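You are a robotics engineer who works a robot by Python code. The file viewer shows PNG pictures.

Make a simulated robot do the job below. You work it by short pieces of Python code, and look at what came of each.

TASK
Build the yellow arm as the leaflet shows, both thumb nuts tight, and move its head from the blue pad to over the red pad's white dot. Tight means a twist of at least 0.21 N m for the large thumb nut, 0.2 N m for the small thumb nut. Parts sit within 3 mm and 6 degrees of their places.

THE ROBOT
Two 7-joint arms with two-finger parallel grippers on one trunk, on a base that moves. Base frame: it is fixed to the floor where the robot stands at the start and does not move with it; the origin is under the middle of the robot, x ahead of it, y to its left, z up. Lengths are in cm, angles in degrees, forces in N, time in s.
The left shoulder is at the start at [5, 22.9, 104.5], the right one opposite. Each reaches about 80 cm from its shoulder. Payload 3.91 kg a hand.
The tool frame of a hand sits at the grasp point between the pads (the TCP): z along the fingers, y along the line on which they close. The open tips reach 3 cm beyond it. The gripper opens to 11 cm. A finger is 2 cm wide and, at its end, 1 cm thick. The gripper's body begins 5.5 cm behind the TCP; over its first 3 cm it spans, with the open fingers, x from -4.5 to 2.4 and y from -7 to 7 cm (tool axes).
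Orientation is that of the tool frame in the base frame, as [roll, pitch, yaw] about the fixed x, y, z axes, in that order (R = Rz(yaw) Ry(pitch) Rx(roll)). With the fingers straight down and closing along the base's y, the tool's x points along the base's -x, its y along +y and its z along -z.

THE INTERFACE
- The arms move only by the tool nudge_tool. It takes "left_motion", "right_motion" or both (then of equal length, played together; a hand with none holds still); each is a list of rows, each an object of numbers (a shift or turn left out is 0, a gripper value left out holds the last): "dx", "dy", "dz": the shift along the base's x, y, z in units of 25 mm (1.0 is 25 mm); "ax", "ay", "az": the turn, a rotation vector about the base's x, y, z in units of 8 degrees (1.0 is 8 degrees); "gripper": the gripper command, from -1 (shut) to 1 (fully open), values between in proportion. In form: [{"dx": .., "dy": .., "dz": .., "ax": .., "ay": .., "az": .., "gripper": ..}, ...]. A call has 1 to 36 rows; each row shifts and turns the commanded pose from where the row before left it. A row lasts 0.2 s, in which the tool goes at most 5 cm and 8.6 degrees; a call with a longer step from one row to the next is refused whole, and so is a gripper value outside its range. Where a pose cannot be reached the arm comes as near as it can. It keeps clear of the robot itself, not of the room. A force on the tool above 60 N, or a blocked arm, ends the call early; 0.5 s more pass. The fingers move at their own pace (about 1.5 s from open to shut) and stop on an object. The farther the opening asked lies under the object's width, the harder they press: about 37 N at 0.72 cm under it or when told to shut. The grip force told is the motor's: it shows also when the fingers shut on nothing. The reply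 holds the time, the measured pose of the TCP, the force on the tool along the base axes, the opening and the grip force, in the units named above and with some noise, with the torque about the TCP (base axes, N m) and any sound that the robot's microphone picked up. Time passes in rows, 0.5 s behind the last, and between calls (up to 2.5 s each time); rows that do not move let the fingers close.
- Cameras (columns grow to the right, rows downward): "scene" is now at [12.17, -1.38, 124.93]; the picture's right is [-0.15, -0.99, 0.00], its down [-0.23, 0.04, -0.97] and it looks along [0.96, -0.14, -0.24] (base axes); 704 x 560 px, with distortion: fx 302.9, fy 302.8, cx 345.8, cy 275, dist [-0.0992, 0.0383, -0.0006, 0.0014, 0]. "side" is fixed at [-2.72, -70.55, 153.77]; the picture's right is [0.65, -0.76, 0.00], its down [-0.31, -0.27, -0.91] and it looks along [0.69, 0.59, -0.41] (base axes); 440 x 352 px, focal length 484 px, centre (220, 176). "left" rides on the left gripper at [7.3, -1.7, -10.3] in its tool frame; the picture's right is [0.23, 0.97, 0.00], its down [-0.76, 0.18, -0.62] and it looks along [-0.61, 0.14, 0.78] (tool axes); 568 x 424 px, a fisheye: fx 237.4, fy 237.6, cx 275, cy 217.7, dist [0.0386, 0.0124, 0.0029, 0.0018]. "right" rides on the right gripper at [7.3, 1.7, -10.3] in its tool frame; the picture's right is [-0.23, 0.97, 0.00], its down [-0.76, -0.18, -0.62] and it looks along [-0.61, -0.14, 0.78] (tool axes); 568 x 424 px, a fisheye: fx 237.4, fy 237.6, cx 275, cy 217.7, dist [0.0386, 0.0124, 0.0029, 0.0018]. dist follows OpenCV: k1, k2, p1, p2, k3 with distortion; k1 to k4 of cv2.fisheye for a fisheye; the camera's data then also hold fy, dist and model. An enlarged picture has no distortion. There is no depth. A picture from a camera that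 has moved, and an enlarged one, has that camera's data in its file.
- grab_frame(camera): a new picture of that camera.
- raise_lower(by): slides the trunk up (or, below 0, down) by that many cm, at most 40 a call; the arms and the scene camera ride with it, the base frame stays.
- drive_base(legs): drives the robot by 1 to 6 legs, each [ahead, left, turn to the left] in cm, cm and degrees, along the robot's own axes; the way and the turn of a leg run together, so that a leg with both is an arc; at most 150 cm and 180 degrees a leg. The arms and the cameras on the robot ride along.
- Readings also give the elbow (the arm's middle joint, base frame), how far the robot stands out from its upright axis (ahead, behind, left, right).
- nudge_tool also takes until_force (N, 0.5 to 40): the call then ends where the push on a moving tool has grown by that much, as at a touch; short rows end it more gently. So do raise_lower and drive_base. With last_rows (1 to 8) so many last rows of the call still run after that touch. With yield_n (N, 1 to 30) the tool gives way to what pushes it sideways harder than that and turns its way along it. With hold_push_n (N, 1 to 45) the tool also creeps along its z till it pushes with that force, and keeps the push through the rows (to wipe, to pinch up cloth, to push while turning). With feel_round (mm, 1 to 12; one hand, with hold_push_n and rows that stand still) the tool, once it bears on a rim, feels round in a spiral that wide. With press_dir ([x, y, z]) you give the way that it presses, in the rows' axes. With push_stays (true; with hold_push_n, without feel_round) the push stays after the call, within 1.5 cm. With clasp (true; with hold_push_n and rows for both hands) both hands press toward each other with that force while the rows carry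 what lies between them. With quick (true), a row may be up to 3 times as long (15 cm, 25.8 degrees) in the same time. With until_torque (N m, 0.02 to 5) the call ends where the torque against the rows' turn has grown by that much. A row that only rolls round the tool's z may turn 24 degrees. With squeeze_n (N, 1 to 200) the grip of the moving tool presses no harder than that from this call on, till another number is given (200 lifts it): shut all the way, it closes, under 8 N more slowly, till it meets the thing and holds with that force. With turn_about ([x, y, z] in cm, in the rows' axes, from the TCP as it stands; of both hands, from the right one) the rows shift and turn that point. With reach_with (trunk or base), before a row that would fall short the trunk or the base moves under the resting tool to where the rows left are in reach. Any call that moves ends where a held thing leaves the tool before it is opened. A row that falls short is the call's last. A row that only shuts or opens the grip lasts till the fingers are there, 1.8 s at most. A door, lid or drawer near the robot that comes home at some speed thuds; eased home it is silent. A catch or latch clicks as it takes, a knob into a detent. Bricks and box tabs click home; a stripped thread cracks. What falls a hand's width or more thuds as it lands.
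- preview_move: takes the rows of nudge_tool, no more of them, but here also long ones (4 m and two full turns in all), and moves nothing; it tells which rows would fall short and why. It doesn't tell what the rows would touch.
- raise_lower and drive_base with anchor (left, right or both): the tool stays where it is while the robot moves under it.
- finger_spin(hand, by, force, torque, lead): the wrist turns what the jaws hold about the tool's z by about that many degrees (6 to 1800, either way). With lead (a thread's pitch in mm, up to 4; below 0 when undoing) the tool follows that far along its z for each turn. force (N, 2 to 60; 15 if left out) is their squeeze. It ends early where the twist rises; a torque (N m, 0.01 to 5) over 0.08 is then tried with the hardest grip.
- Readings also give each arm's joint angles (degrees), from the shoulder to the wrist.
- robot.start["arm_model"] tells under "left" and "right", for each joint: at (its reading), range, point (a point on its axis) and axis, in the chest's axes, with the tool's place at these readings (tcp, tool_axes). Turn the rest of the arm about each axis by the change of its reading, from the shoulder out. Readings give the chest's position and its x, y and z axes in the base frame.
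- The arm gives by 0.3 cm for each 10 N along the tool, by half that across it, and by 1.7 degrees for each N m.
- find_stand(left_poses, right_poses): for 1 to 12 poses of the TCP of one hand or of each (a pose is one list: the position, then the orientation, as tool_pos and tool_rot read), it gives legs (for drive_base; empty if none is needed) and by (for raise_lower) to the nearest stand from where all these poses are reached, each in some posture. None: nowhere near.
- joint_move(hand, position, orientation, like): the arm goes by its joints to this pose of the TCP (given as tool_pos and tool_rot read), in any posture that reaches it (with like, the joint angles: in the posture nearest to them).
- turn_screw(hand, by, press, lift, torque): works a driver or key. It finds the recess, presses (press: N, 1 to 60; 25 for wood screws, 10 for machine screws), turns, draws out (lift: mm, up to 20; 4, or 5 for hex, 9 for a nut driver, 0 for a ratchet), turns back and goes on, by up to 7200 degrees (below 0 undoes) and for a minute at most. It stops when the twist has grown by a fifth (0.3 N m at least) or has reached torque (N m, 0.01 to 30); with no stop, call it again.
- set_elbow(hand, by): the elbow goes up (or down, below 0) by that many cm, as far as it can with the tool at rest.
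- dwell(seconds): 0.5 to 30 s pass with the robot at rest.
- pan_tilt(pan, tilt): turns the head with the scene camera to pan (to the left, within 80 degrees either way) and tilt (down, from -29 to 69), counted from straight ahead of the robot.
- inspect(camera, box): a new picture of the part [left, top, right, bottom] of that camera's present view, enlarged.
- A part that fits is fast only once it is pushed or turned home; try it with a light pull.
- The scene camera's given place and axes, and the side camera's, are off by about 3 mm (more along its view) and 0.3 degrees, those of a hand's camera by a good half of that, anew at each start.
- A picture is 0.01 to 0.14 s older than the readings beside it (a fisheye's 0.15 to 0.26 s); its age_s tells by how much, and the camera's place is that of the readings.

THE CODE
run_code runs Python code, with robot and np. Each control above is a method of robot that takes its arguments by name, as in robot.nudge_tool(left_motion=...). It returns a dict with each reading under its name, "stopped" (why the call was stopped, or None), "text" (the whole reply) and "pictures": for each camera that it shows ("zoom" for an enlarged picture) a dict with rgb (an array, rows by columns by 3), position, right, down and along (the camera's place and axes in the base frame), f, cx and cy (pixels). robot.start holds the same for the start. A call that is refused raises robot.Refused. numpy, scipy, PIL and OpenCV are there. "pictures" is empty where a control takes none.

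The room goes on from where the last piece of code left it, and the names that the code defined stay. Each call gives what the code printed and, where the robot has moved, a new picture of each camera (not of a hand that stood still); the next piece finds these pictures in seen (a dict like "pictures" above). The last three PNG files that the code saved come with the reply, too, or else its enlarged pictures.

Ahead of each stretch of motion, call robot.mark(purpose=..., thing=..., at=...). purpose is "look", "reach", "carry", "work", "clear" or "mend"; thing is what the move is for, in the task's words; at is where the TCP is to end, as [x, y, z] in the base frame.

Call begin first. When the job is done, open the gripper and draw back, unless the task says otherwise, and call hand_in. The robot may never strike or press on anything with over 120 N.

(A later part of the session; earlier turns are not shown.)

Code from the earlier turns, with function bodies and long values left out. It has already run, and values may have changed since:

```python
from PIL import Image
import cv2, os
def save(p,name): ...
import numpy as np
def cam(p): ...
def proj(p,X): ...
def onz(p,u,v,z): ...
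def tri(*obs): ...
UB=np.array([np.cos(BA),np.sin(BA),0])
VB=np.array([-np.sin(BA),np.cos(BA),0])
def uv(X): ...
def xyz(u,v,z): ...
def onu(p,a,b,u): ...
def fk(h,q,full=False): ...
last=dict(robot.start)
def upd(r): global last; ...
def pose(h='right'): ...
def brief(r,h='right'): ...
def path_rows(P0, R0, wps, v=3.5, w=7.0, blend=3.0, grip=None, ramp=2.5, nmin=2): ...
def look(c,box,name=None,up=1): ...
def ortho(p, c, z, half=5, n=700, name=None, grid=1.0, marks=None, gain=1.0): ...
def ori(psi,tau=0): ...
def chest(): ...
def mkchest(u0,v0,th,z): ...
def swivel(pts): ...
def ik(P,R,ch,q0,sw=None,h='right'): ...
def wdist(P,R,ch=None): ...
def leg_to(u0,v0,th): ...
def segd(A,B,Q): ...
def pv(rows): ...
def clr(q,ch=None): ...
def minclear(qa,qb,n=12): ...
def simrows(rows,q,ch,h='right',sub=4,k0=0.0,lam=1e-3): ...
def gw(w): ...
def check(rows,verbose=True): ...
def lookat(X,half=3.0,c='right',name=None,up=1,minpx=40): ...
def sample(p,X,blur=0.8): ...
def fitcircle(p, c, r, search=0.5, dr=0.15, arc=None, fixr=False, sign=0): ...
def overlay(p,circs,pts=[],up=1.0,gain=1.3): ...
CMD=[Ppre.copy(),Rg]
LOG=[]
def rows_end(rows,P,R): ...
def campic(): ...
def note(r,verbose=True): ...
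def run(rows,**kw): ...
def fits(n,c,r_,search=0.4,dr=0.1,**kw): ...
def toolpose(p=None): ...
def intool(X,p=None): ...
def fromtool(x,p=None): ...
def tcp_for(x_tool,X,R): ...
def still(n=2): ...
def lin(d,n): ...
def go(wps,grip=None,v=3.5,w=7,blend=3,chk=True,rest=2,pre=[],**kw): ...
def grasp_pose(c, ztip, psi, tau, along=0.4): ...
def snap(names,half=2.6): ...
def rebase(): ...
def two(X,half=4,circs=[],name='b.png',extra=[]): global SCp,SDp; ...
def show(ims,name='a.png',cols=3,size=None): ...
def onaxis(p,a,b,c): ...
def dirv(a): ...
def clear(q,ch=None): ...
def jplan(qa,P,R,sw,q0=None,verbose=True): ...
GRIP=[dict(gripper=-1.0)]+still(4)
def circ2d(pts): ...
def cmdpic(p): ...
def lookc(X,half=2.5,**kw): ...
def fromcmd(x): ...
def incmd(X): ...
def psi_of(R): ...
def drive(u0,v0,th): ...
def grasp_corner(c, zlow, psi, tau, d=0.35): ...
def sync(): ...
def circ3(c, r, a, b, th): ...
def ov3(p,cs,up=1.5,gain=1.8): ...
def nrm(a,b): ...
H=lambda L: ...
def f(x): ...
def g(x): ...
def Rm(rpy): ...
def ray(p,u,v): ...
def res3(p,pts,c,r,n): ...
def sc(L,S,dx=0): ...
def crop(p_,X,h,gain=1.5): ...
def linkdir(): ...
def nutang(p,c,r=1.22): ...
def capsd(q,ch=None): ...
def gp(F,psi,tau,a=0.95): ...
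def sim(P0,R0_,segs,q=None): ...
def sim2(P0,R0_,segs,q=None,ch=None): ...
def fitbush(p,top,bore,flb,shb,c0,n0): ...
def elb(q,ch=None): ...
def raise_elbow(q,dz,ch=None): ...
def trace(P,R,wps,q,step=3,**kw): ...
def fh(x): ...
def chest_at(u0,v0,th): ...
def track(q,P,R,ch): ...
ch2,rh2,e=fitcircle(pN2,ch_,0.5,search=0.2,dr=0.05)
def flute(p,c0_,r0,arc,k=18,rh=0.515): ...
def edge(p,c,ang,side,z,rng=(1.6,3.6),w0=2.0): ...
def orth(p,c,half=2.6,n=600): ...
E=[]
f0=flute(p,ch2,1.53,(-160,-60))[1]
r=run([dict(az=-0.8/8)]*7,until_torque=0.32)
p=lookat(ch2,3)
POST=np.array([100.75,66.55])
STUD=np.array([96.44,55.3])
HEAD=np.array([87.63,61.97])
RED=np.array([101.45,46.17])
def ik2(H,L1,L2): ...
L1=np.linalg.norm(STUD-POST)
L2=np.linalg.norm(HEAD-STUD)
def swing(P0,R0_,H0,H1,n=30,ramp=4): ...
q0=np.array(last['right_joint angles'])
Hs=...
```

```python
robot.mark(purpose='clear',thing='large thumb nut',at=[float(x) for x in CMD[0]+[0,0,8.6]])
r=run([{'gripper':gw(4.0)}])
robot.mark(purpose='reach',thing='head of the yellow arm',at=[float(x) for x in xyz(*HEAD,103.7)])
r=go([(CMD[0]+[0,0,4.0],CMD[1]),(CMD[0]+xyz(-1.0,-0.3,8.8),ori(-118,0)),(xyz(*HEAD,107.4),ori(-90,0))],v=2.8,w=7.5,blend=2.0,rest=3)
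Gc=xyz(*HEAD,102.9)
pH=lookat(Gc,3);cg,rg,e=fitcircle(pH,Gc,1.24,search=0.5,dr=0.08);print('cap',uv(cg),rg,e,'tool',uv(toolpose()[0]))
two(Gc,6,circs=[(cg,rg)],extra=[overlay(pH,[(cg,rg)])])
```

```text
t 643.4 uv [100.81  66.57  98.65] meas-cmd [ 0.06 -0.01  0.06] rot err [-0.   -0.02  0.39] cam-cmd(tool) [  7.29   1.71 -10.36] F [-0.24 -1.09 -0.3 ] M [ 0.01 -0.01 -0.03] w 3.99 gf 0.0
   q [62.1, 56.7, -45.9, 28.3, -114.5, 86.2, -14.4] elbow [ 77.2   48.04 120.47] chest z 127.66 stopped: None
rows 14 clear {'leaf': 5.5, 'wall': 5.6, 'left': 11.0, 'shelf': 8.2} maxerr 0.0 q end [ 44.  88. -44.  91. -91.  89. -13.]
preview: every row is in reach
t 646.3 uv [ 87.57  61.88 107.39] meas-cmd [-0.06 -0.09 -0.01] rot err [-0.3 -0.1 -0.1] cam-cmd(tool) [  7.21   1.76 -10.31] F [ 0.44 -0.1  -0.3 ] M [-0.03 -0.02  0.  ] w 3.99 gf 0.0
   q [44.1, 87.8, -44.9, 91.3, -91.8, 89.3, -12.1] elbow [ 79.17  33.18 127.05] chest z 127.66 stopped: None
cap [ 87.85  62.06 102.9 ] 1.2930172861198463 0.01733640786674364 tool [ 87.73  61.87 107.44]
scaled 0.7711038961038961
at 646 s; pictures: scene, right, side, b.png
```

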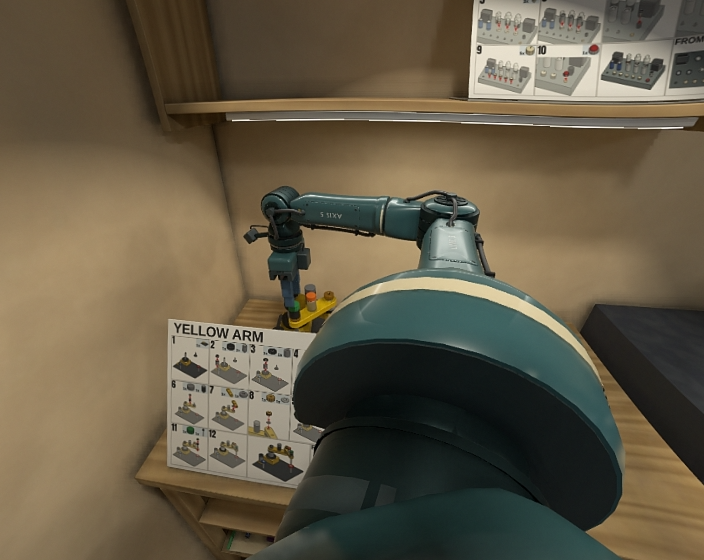

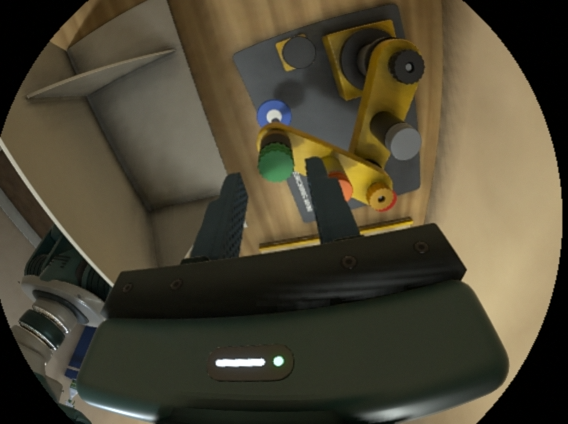

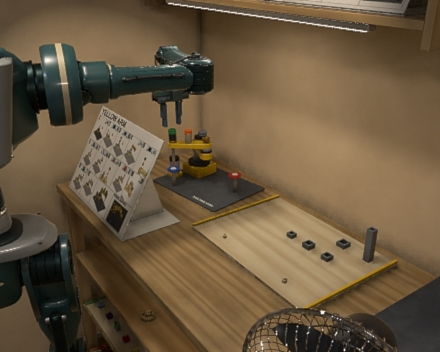

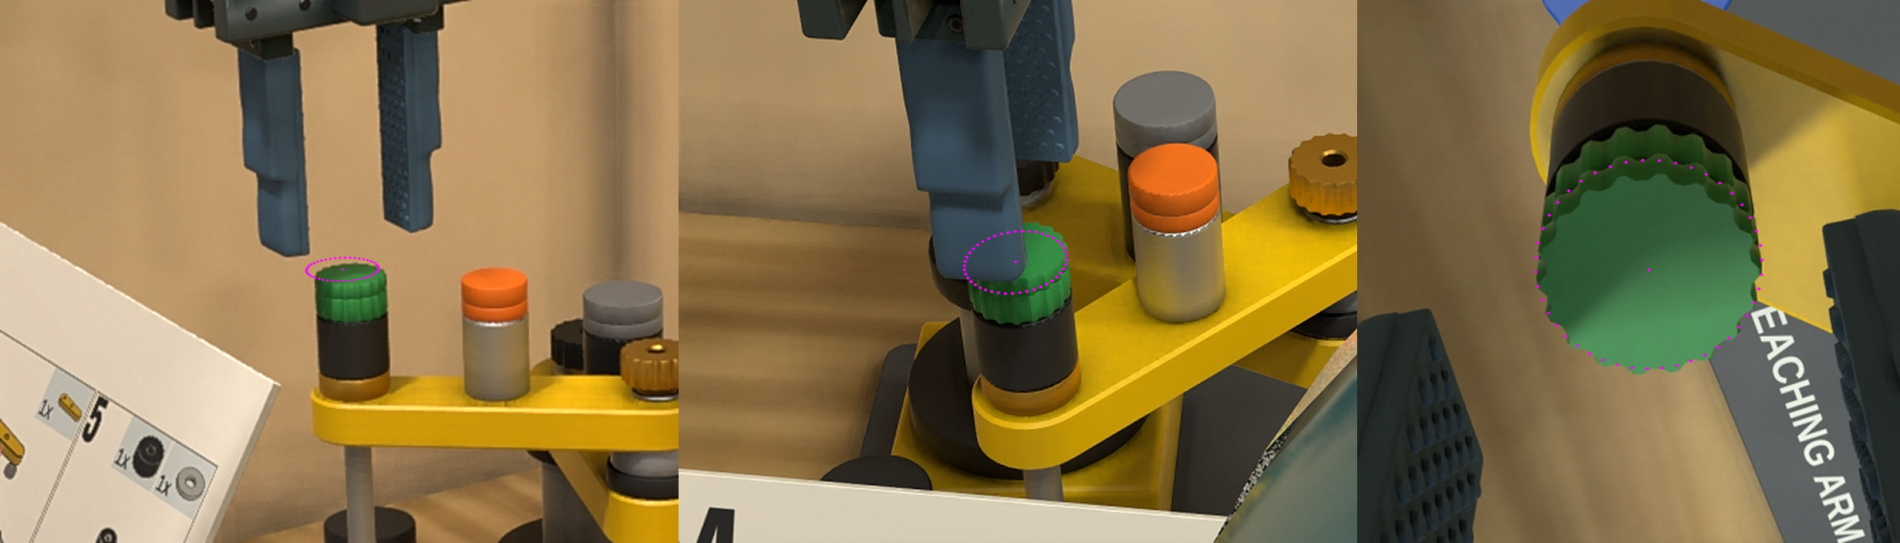

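```python
cg,rg,e=fitcircle(pH,cg,1.23,search=0.25,arc=[(-200,20)],fixr=True);T=toolpose()[0];print(uv(cg),e,uv(T))
d=cg-T;d[2]=103.7-CMD[0][2];print(uv(d))
assert np.linalg.norm(d[:2])<0.35
r=go([(CMD[0]+d,CMD[1])],v=1.6,rest=1)
r=run(GRIP,squeeze_n=12)
pH2=lookat(Gc,3);cg2,rg2,e=fitcircle(pH2,cg,1.23,search=0.3,arc=[(-130,-50),(50,130)],fixr=True);print('cap',uv(cg2),e,'tool',uv(toolpose()[0]))
two(xyz(*HEAD,97),9,extra=[overlay(pH2,[(cg2,rg2)])])
```

```text
[ 87.85  61.96 102.9 ] 0.022685106500649033 [ 87.73  61.87 107.44]
[ 0.12  0.1  -3.7 ]
rows 6 clear {'leaf': 5.8, 'wall': 19.2, 'left': 13.2, 'shelf': 8.6} maxerr 0.0 q end [ 41.  87. -48.  90. -93.  84. -12.]
preview: every row is in reach
t 647.7 uv [ 87.59  62.03 103.65] meas-cmd [-0.17 -0.04 -0.05] rot err [-0.3 -0.1 -0.1] cam-cmd(tool) [  7.23   1.71 -10.26] F [ 0.65  0.27 -0.5 ] M [-0.    0.02  0.02] w 3.99 gf 0.0
   q [40.7, 86.7, -47.3, 90.0, -92.7, 83.6, -12.5] elbow [ 79.03  33.2  126.37] chest z 127.66 stopped: None
t 649.9 uv [ 87.55  62.01 103.64] meas-cmd [-0.2  -0.06 -0.06] rot err [0.1 0.  0.2] cam-cmd(tool) [  7.12   1.71 -10.31] F [ 0.73 -0.85 -0.3 ] M [0.02 0.   0.  ] w 2.56 gf 9.9
   q [40.6, 86.9, -47.4, 90.2, -92.4, 83.1, -12.9] elbow [ 79.04  33.61 126.29] chest z 127.66 stopped: None
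cap [ 87.82  61.91 102.9 ] 0.015582535766920381 tool [ 87.84  61.92 103.71]
scaled 0.7711038961038961
at 650 s; pictures: scene, right, side, b.png
```

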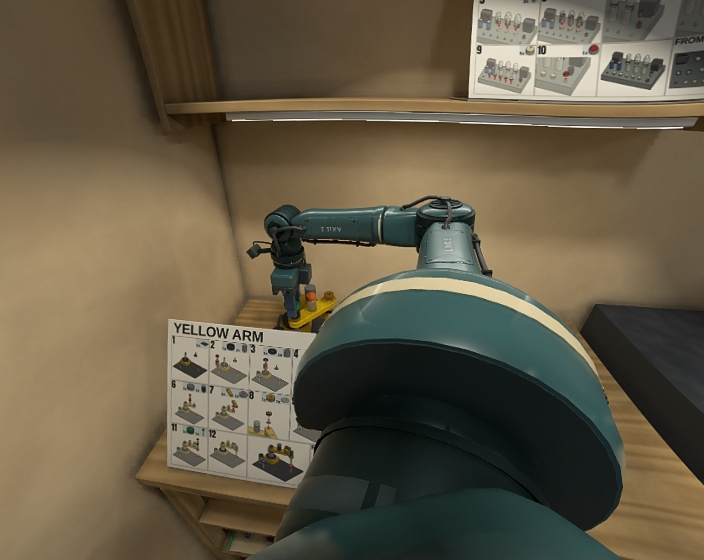

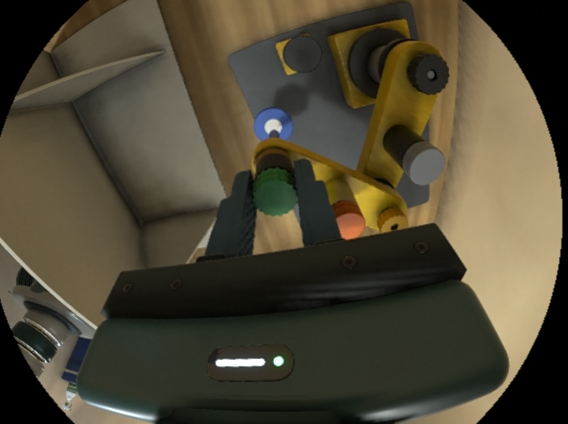

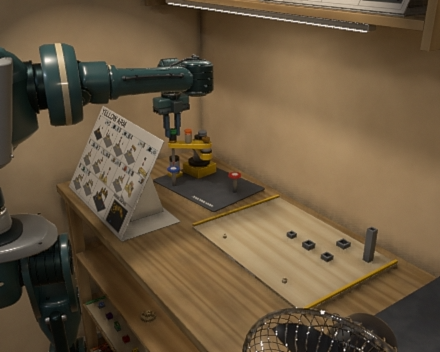

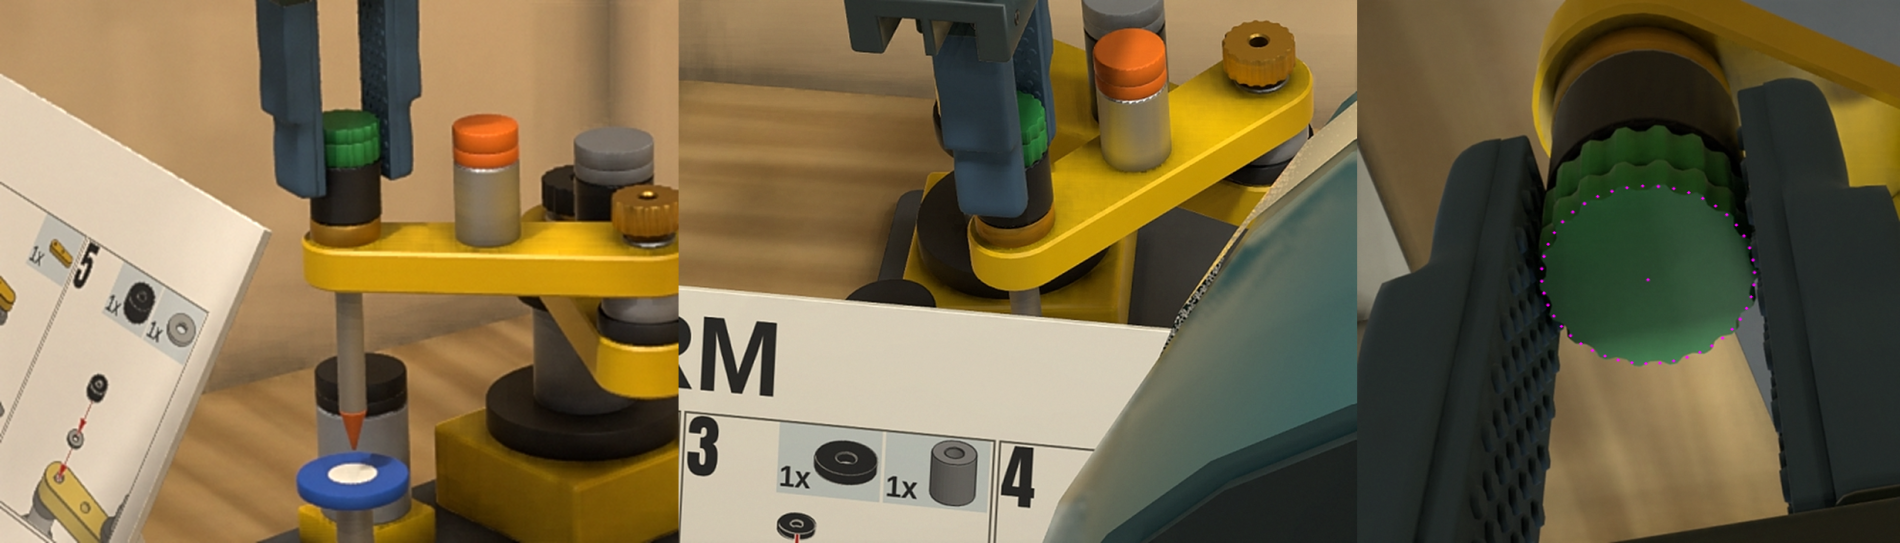

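```python
rows,Hs=swing(CMD[0],CMD[1],np.array([87.68,61.97]),RED,n=30,ramp=4)
rows+=still(3)
m,e=check(rows);assert pv(rows) and min(m.values())>3
Pend,_=rows_end(rows,*CMD)
robot.mark(purpose='carry',thing='head of the yellow arm',at=[float(x) for x in Pend])
r=run(rows,until_force=12)
RD=xyz(*RED,89.05)
pR=lookat(RD,4)
two(RD+[0,0,5],9,extra=[pR['rgb']])
```

```text
rows 33 clear {'leaf': 5.7, 'wall': 8.5, 'left': 13.3, 'shelf': 7.4} maxerr 0.0 q end [  41.   99.  -63.   65.  -74.   73. -150.]
preview: every row is in reach
t 660.3 uv [101.42  46.33 103.56] meas-cmd [-0.11  0.07 -0.14] rot err [ 0.21 -0.06  0.06] cam-cmd(tool) [  7.23   1.57 -10.31] F [-1.12 -0.07 -0.1 ] M [0.01 0.05 0.01] w 2.56 gf 9.8
   q [38.5, 99.4, -61.8, 64.9, -72.9, 72.7, -150.0] elbow [ 78.28  29.11 131.14] chest z 127.66 stopped: None
scaled 0.7711038961038961
at 660 s; pictures: scene, right, side, b.png
```

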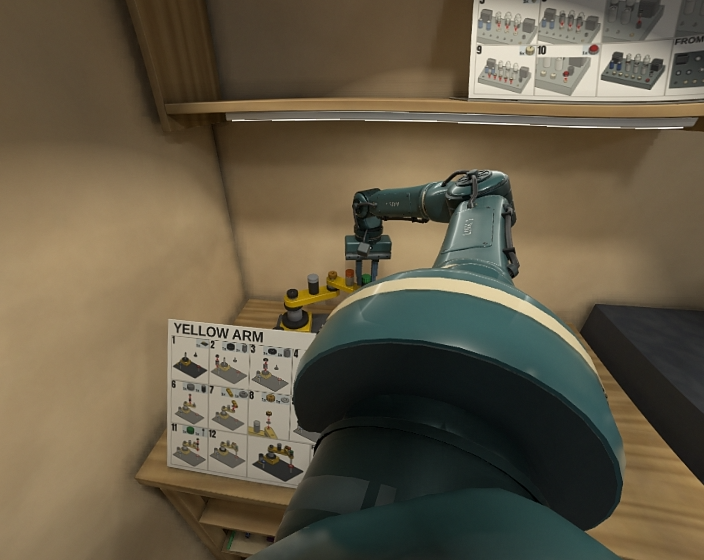

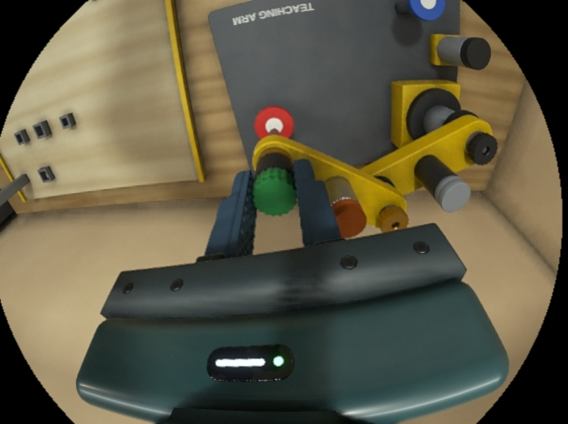

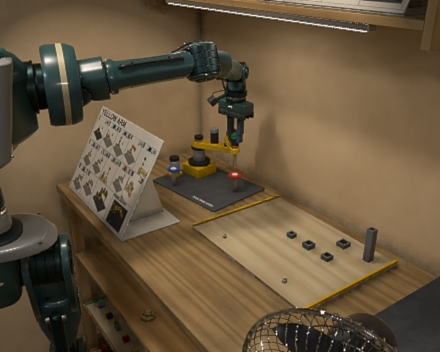

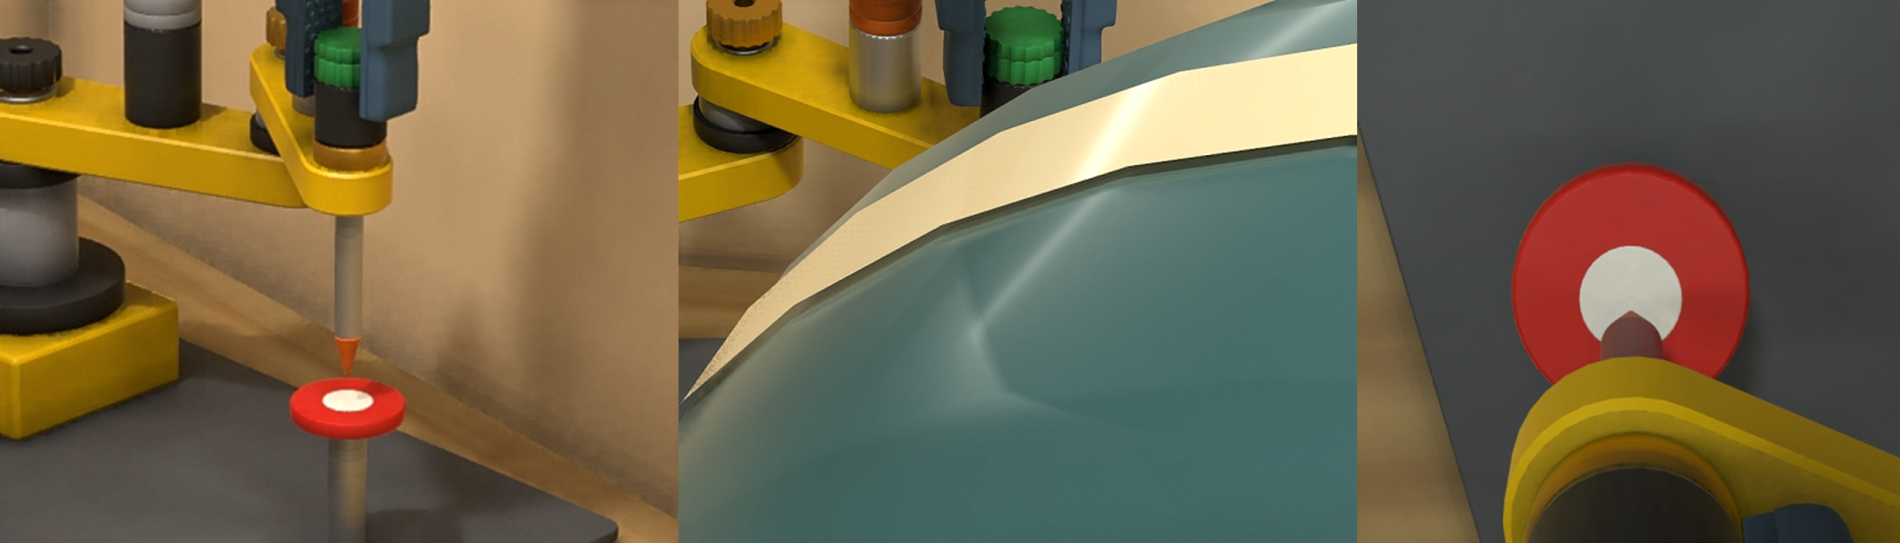

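```python
pR=lookat(RD,2.2);pS=lookat(RD+[0,0,1],2.5,c='side')
cd,rd,e=fitcircle(pR,RD,0.9,search=0.5,dr=0.05,arc=[(70,330)]);print('dot hand',uv(cd),rd,e)
cs,rs_,e=fitcircle(pS,RD,0.9,search=0.9,dr=0.05);print('dot side',uv(cs),rs_,e)
cg3,_,e=fitcircle(lookat(xyz(*RED,102.9),3),xyz(*RED,102.9),1.23,search=0.3,arc=[(-30,50),(150,230)],fixr=True);print('cap',uv(cg3),e)
def axis_overlay(p,c,up):
    im=Image.fromarray(p['rgb']).resize((p['rgb'].shape[1]*up,p['rgb'].shape[0]*up),Image.LANCZOS);a=np.array(im)
    for h in (0,0.5,1.0,1.5,2.0,2.5):
        x=(np.array(proj(p,c+[0,0,h]))+0.5)*up-0.5;cv2.circle(a,(int(round(x[0])),int(round(x[1]))),2,(0,255,0),-1)
    for t in np.linspace(0,2*np.pi,36,endpoint=False):
        x=(np.array(proj(p,c+0.9*(np.cos(t)*UB+np.sin(t)*VB)))+0.5)*up-0.5;cv2.circle(a,(int(round(x[0])),int(round(x[1]))),1,(0,0,255),-1)
    return a
show([axis_overlay(pR,cd,2),axis_overlay(pS,cs,2)],name='b.png',cols=2)
print([np.round(proj(pR,cd+[0,0,h]),1) for h in (0,1)],[np.round(proj(pS,cs+[0,0,h]),1) for h in (0,1)],pR['rgb'].shape,pS['rgb'].shape)
```

```text
dot hand [101.59  46.17  89.05] 0.9058044341404381 0.0008202103486717686
dot side [101.72  45.84  89.05] 0.9497217899038105 0.0032220036003807444
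cap [101.61  46.19 102.9 ] 0.013574401348885568
scaled 0.7433489827856025
[array([285.7, 313.5]), array([285.8, 332.4])] [array([225.2, 194.7]), array([225.4, 178.2])] (568, 568, 3) (352, 440, 3)
at 660 s; pictures: b.png
```

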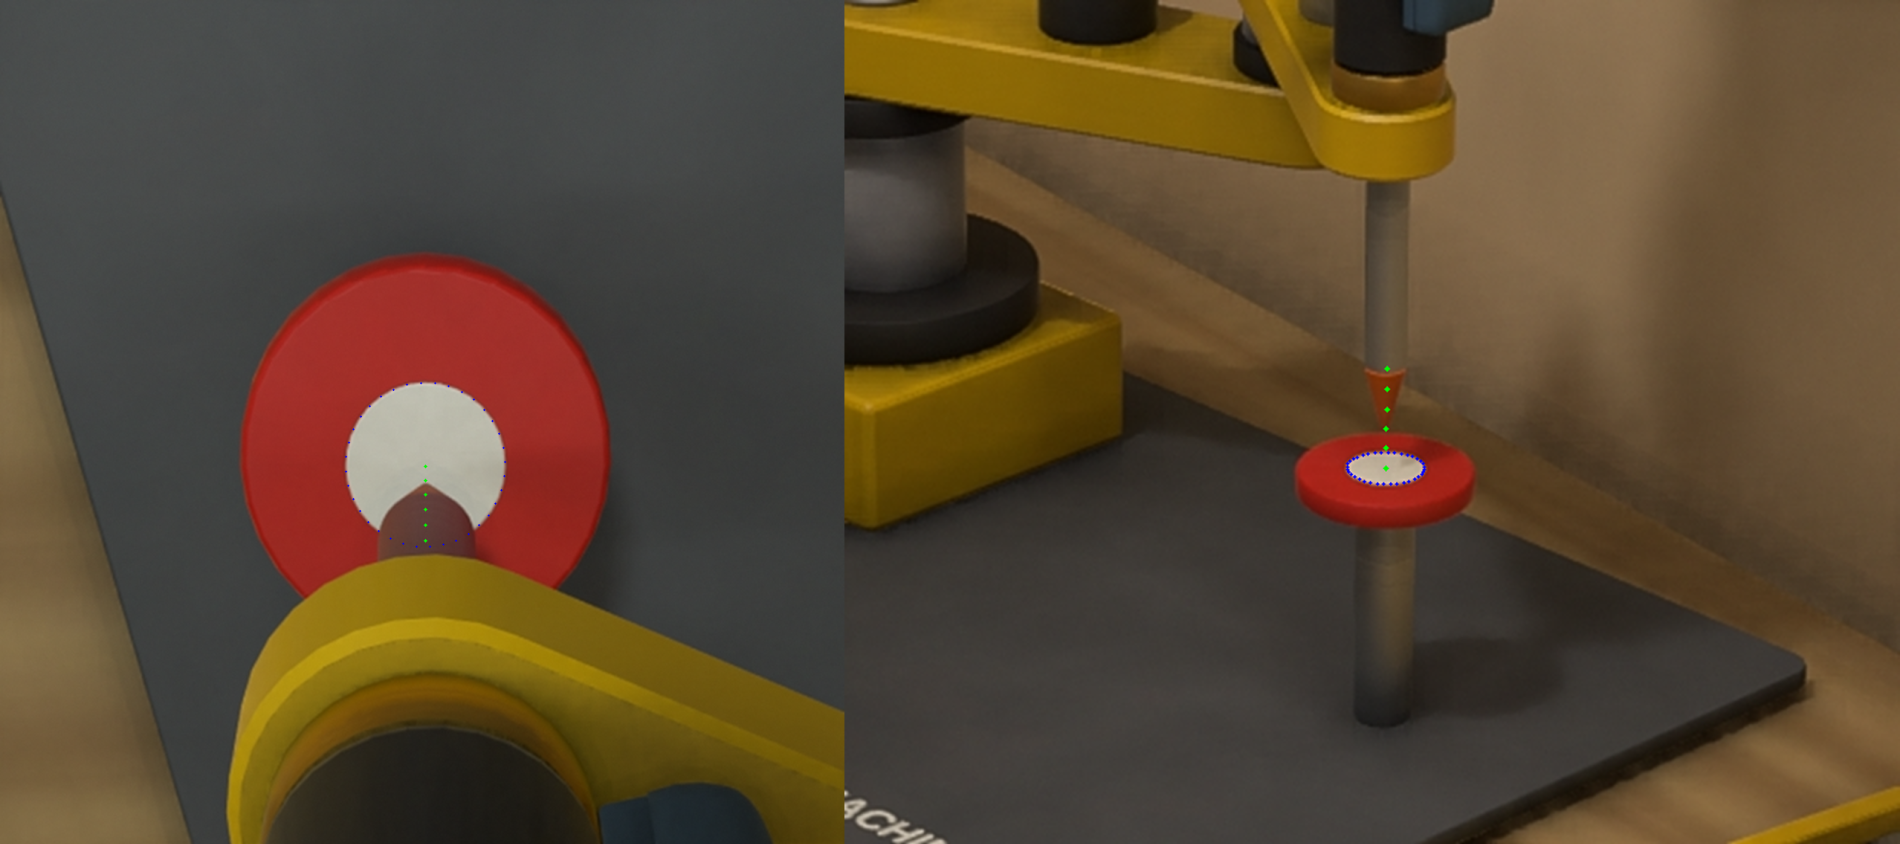

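```python
P0,R0c=CMD[0].copy(),CMD[1]
q0=np.array(last['right_joint angles'])
for Pe,pe in [(xyz(92,36,107.5),0),(xyz(90,33,107),0),(xyz(94,36,108),-10),(xyz(90,34,108),-20)]:
    print(uv(Pe),pe);trace(P0,R0c,[(P0+[0,0,3.8],R0c),(Pe,ori(pe,0))],q0,step=3)
```

```text
[ 92.   36.  107.5] 0
    [  38.   99.  -62.   65.  -73.   73. -150.] [ 78.  29. 131.] [101.  46. 123.] {'leaf': 17.6, 'wall': 8.6, 'shelf': 7.9}
    [  40.  106.  -62.   71.  -71.   75. -147.] [ 77.  27. 134.] [100.  45. 126.] {'leaf': 18.0, 'wall': 9.9, 'shelf': 4.9}
    [  43.  124.  -77.   93.  -64.   63. -141.] [ 72.  21. 139.] [ 94.  38. 126.] {'leaf': 12.9, 'wall': 16.4, 'shelf': 5.3}
    [  44.  128.  -80.   97.  -64.   60. -140.] [ 70.  20. 140.] [ 92.  36. 126.] {'leaf': 12.0, 'wall': 18.1, 'shelf': 5.6}
  err 0.0 8
[ 90.  33. 107.] 0
    [  38.   99.  -62.   65.  -73.   73. -150.] [ 78.  29. 131.] [101.  46. 123.] {'leaf': 17.6, 'wall': 8.6, 'shelf': 7.9}
    [  40.  106.  -62.   71.  -71.   75. -148.] [ 77.  27. 134.] [100.  45. 126.] {'leaf': 18.0, 'wall': 9.9, 'shelf': 4.9}
    [  43.  124.  -78.   92.  -64.   62. -143.] [ 72.  21. 139.] [ 94.  37. 126.] {'leaf': 12.8, 'wall': 16.3, 'shelf': 5.6}
    [  46.  133.  -86.  102.  -64.   57. -143.] [ 68.  19. 141.] [ 90.  33. 126.] {'leaf': 11.3, 'wall': 20.1, 'shelf': 6.7}
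    [  46.  133.  -86.  102.  -64.   57. -143.] [ 68.  19. 141.] [ 90.  33. 126.] {'leaf': 11.3, 'wall': 20.1, 'shelf': 6.7}
  err 0.0 9
[ 94.  36. 108.] -10
    [  38.   99.  -62.   65.  -73.   73. -150.] [ 78.  29. 131.] [101.  46. 123.] {'leaf': 17.6, 'wall': 8.6, 'shelf': 7.9}
    [  40.  105.  -61.   70.  -72.   76. -147.] [ 77.  27. 133.] [101.  45. 126.] {'leaf': 18.4, 'wall': 9.5, 'shelf': 5.0}
    [  42.  122.  -76.   88.  -63.   65. -135.] [ 73.  22. 139.] [ 95.  38. 127.] {'leaf': 14.6, 'wall': 14.7, 'shelf': 4.8}
    [  43.  125.  -79.   92.  -62.   62. -133.] [ 71.  21. 140.] [ 94.  36. 127.] {'leaf': 13.8, 'wall': 16.1, 'shelf': 4.8}
  err 0.0 8
[ 90.  34. 108.] -20
    [  38.   99.  -62.   65.  -73.   73. -150.] [ 78.  29. 131.] [101.  46. 123.] {'leaf': 17.6, 'wall': 8.6, 'shelf': 7.9}
    [  40.  106.  -61.   71.  -71.   75. -146.] [ 77.  27. 133.] [100.  45. 126.] {'leaf': 18.1, 'wall': 9.8, 'shelf': 4.9}
    [  42.  124.  -76.   92.  -64.   63. -129.] [ 72.  22. 140.] [ 94.  38. 127.] {'leaf': 13.6, 'wall': 16.3, 'shelf': 5.0}
    [  43.  133.  -83.  102.  -62.   58. -122.] [ 68.  19. 142.] [ 90.  34. 127.] {'leaf': 11.7, 'wall': 20.1, 'shelf': 6.0}
    [  43.  133.  -83.  102.  -62.   58. -122.] [ 68.  19. 142.] [ 90.  34. 127.] {'leaf': 11.7, 'wall': 20.1, 'shelf': 6.0}
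  err 0.0 9
at 660 s; pictures: none, as the robot has not moved
```

```python
Pe=xyz(90.5,34,107.6)
robot.mark(purpose='clear',thing='head of the yellow arm',at=[float(x) for x in Pe])
rows=[{'gripper':gw(4.0)}]+path_rows(P0,R0c,[(P0+[0,0,4.0],R0c),(Pe,ori(0,0))],v=2.6,w=7,blend=1.2)+still(3)
for i in range(1,len(rows)):
    if rows_end(rows[:i],P0,R0c)[0][2]>107.5: rows[i]['gripper']=1.0;print('open at row',i);break
m,e=check(rows);assert pv(rows) and min(m.values())>3.5
r=run(rows,squeeze_n=200)
a=lookat(xyz(99,57,94),15,c='side');b=lookat(RD+[0,0,1],2.5,c='side');c=lookat(xyz(100,56,96),14)
show([a['rgb'],b['rgb'],c['rgb']],name='b.png',cols=3)
```

```text
open at row 4
rows 15 clear {'leaf': 11.7, 'wall': 8.6, 'left': 31.8, 'shelf': 4.4} maxerr 0.0 q end [  46.  132.  -83.  101.  -64.   59. -142.]
preview: every row is in reach
t 663.7 uv [ 90.45  34.01 107.62] meas-cmd [-0.05  0.01  0.02] rot err [0.2 0.  0.2] cam-cmd(tool) [  7.24   1.48 -10.42] F [ 0.36 -0.22 -0.3 ] M [0.01 0.   0.02] w 11.0 gf 0.2
   q [47.1, 131.2, -83.9, 100.5, -64.9, 59.5, -141.4] elbow [ 68.58  18.82 140.97] chest z 128.13 stopped: None
scaled 0.9557344064386318
at 664 s; pictures: scene, right, side, b.png
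```

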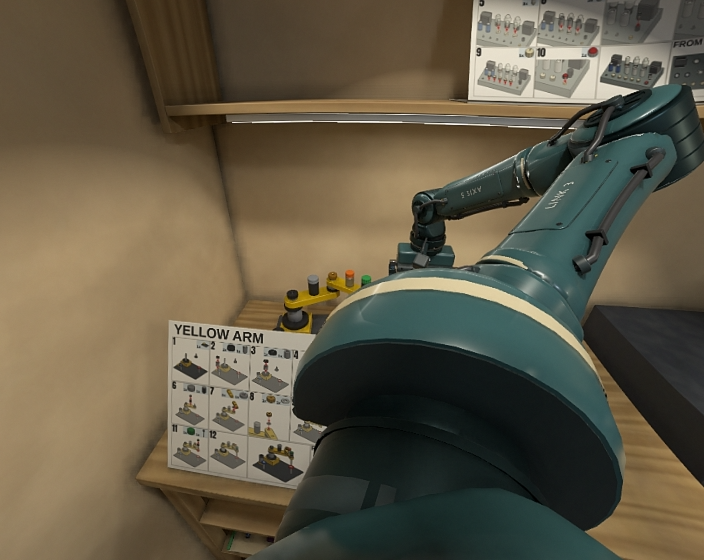

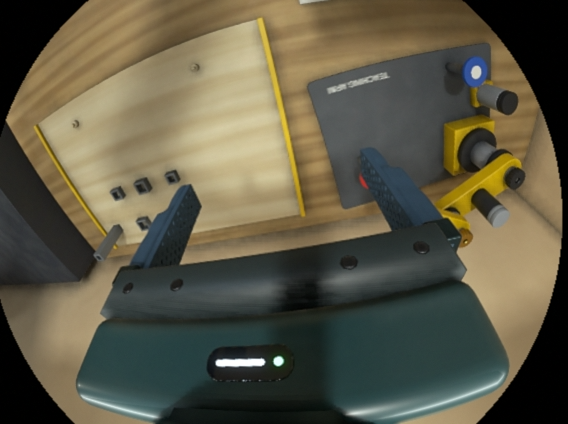

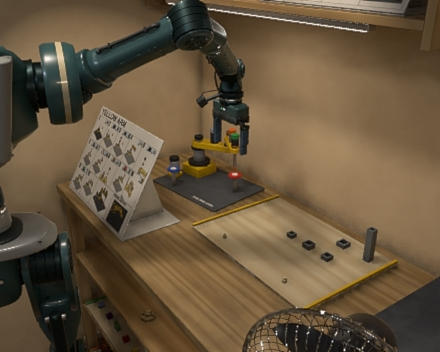

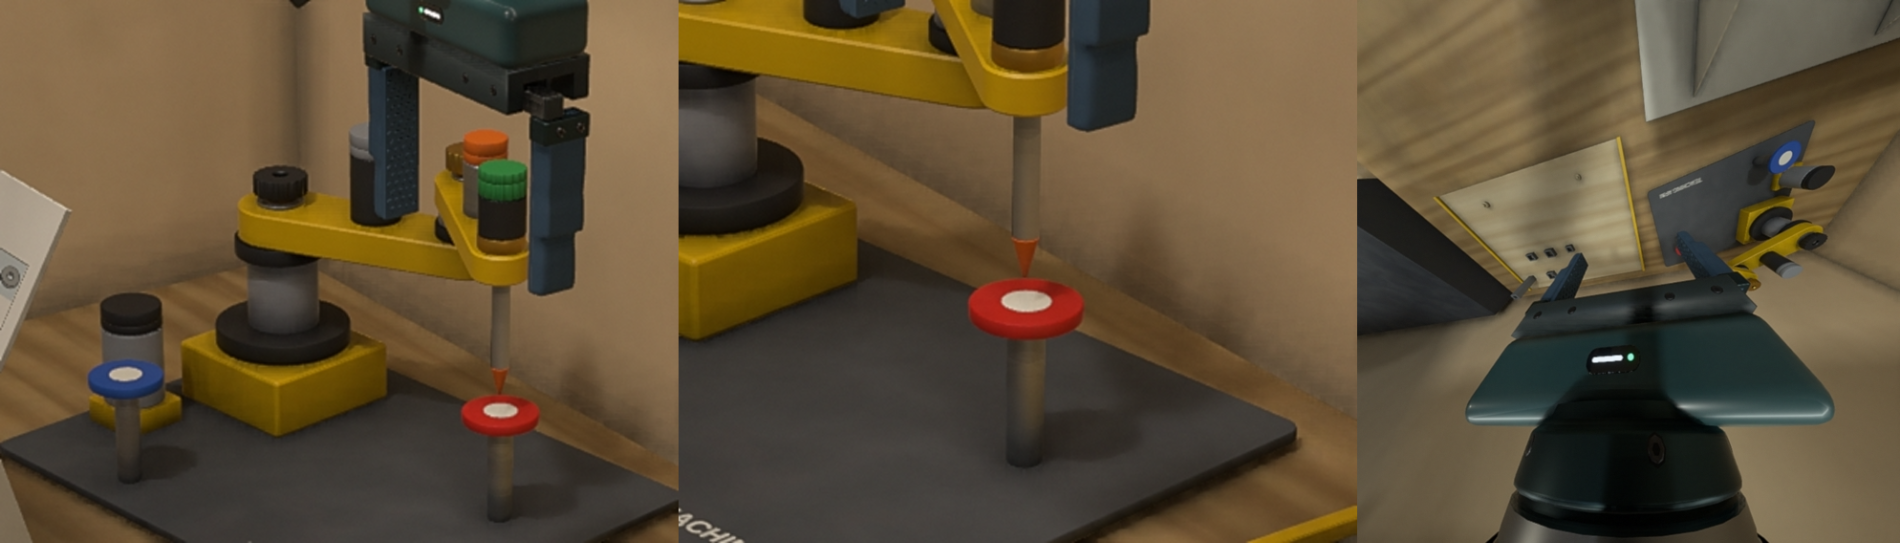

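```python
pS2=lookat(RD+[0,0,1],2.5,c='side');cs2,_,_=fitcircle(pS2,cs,0.95,search=0.3,dr=0.03)
ims=[axis_overlay(pS2,cs2,1)]
for X,h,c in [(xyz(*POST,95),5,'side'),(xyz(*POST,95),5,'scene'),(xyz(105,54,98),7,'scene'),(xyz(*RED,99),5,'side')]:
    ims.append(np.clip(lookat(X,h,c=c)['rgb']*1.4,0,255).astype(np.uint8))
pL=lookat(xyz(*POST,96.7),3.5);ims.append(np.clip(pL['rgb']*1.5,0,255).astype(np.uint8))
show(ims,name='b.png',cols=3)
print(uv(cs),uv(cs2))
```

```text
scaled 0.892018779342723
[101.72  45.84  89.05] [101.72  45.84  89.05]
at 664 s; pictures: b.png
```

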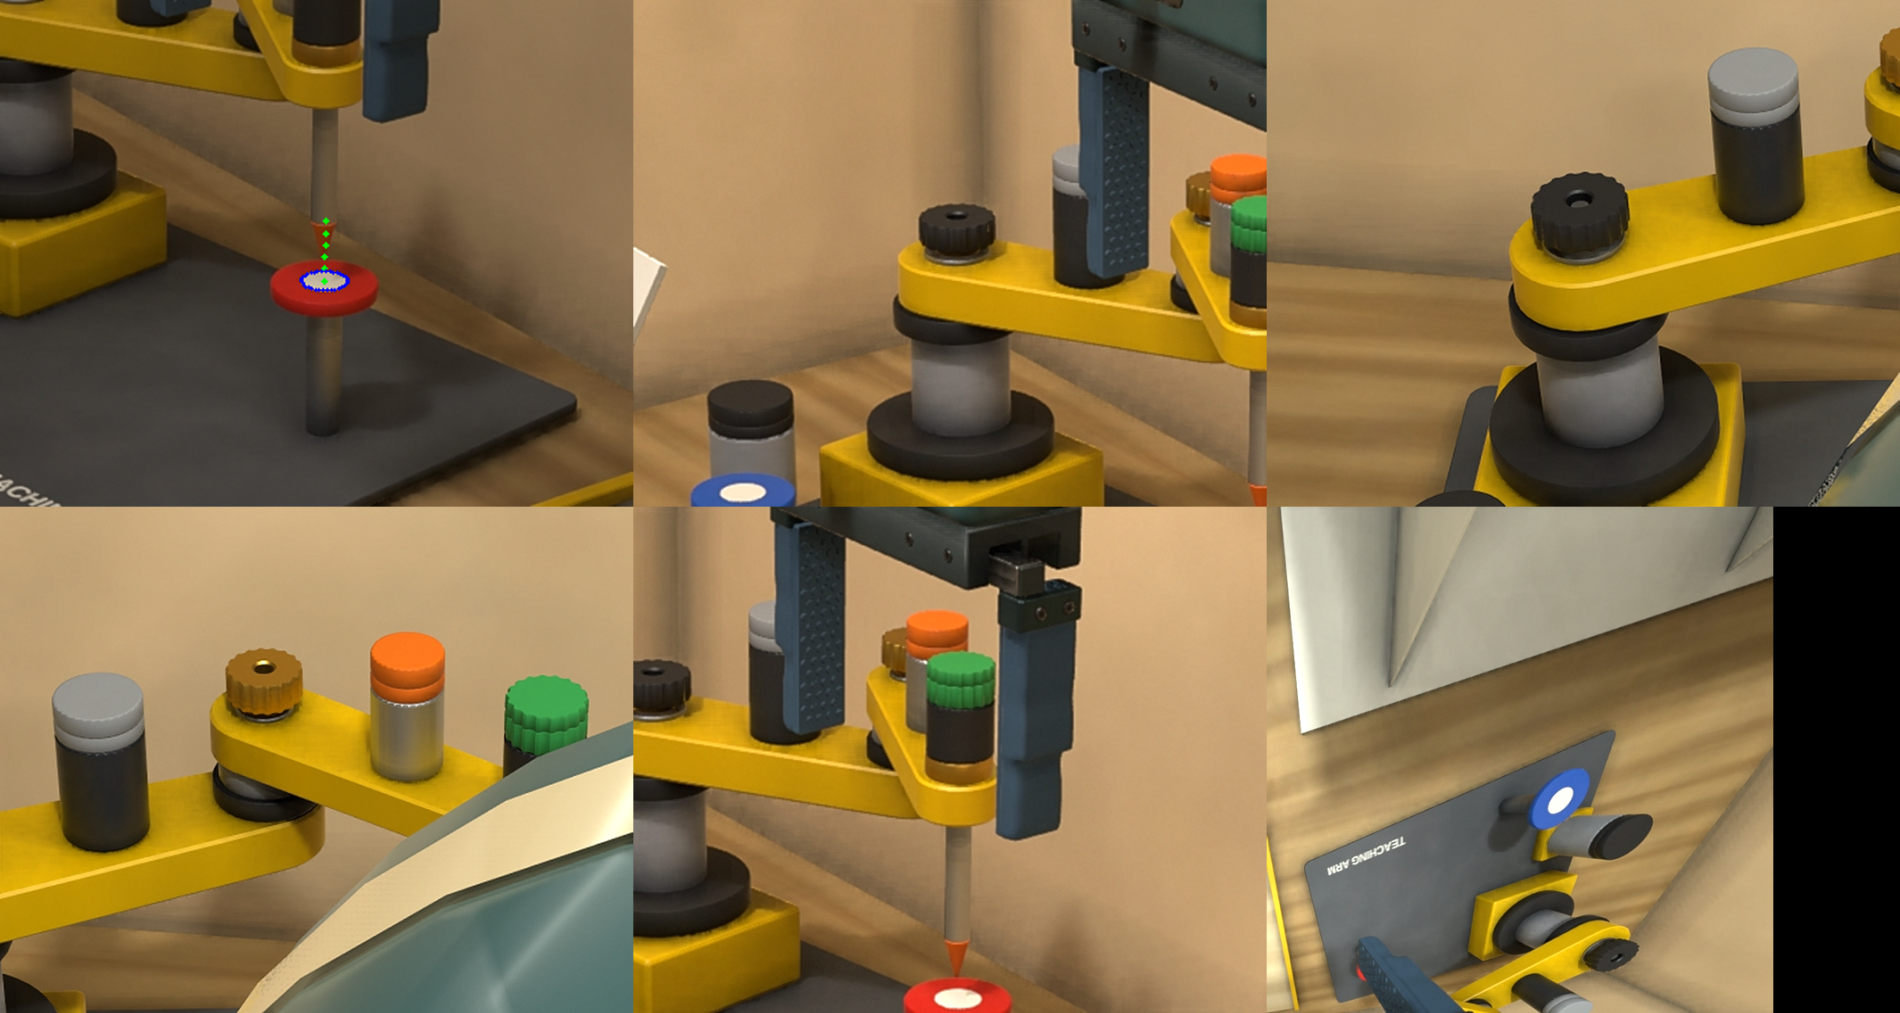

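Request:
hand_in()

```text
Handed in.
```

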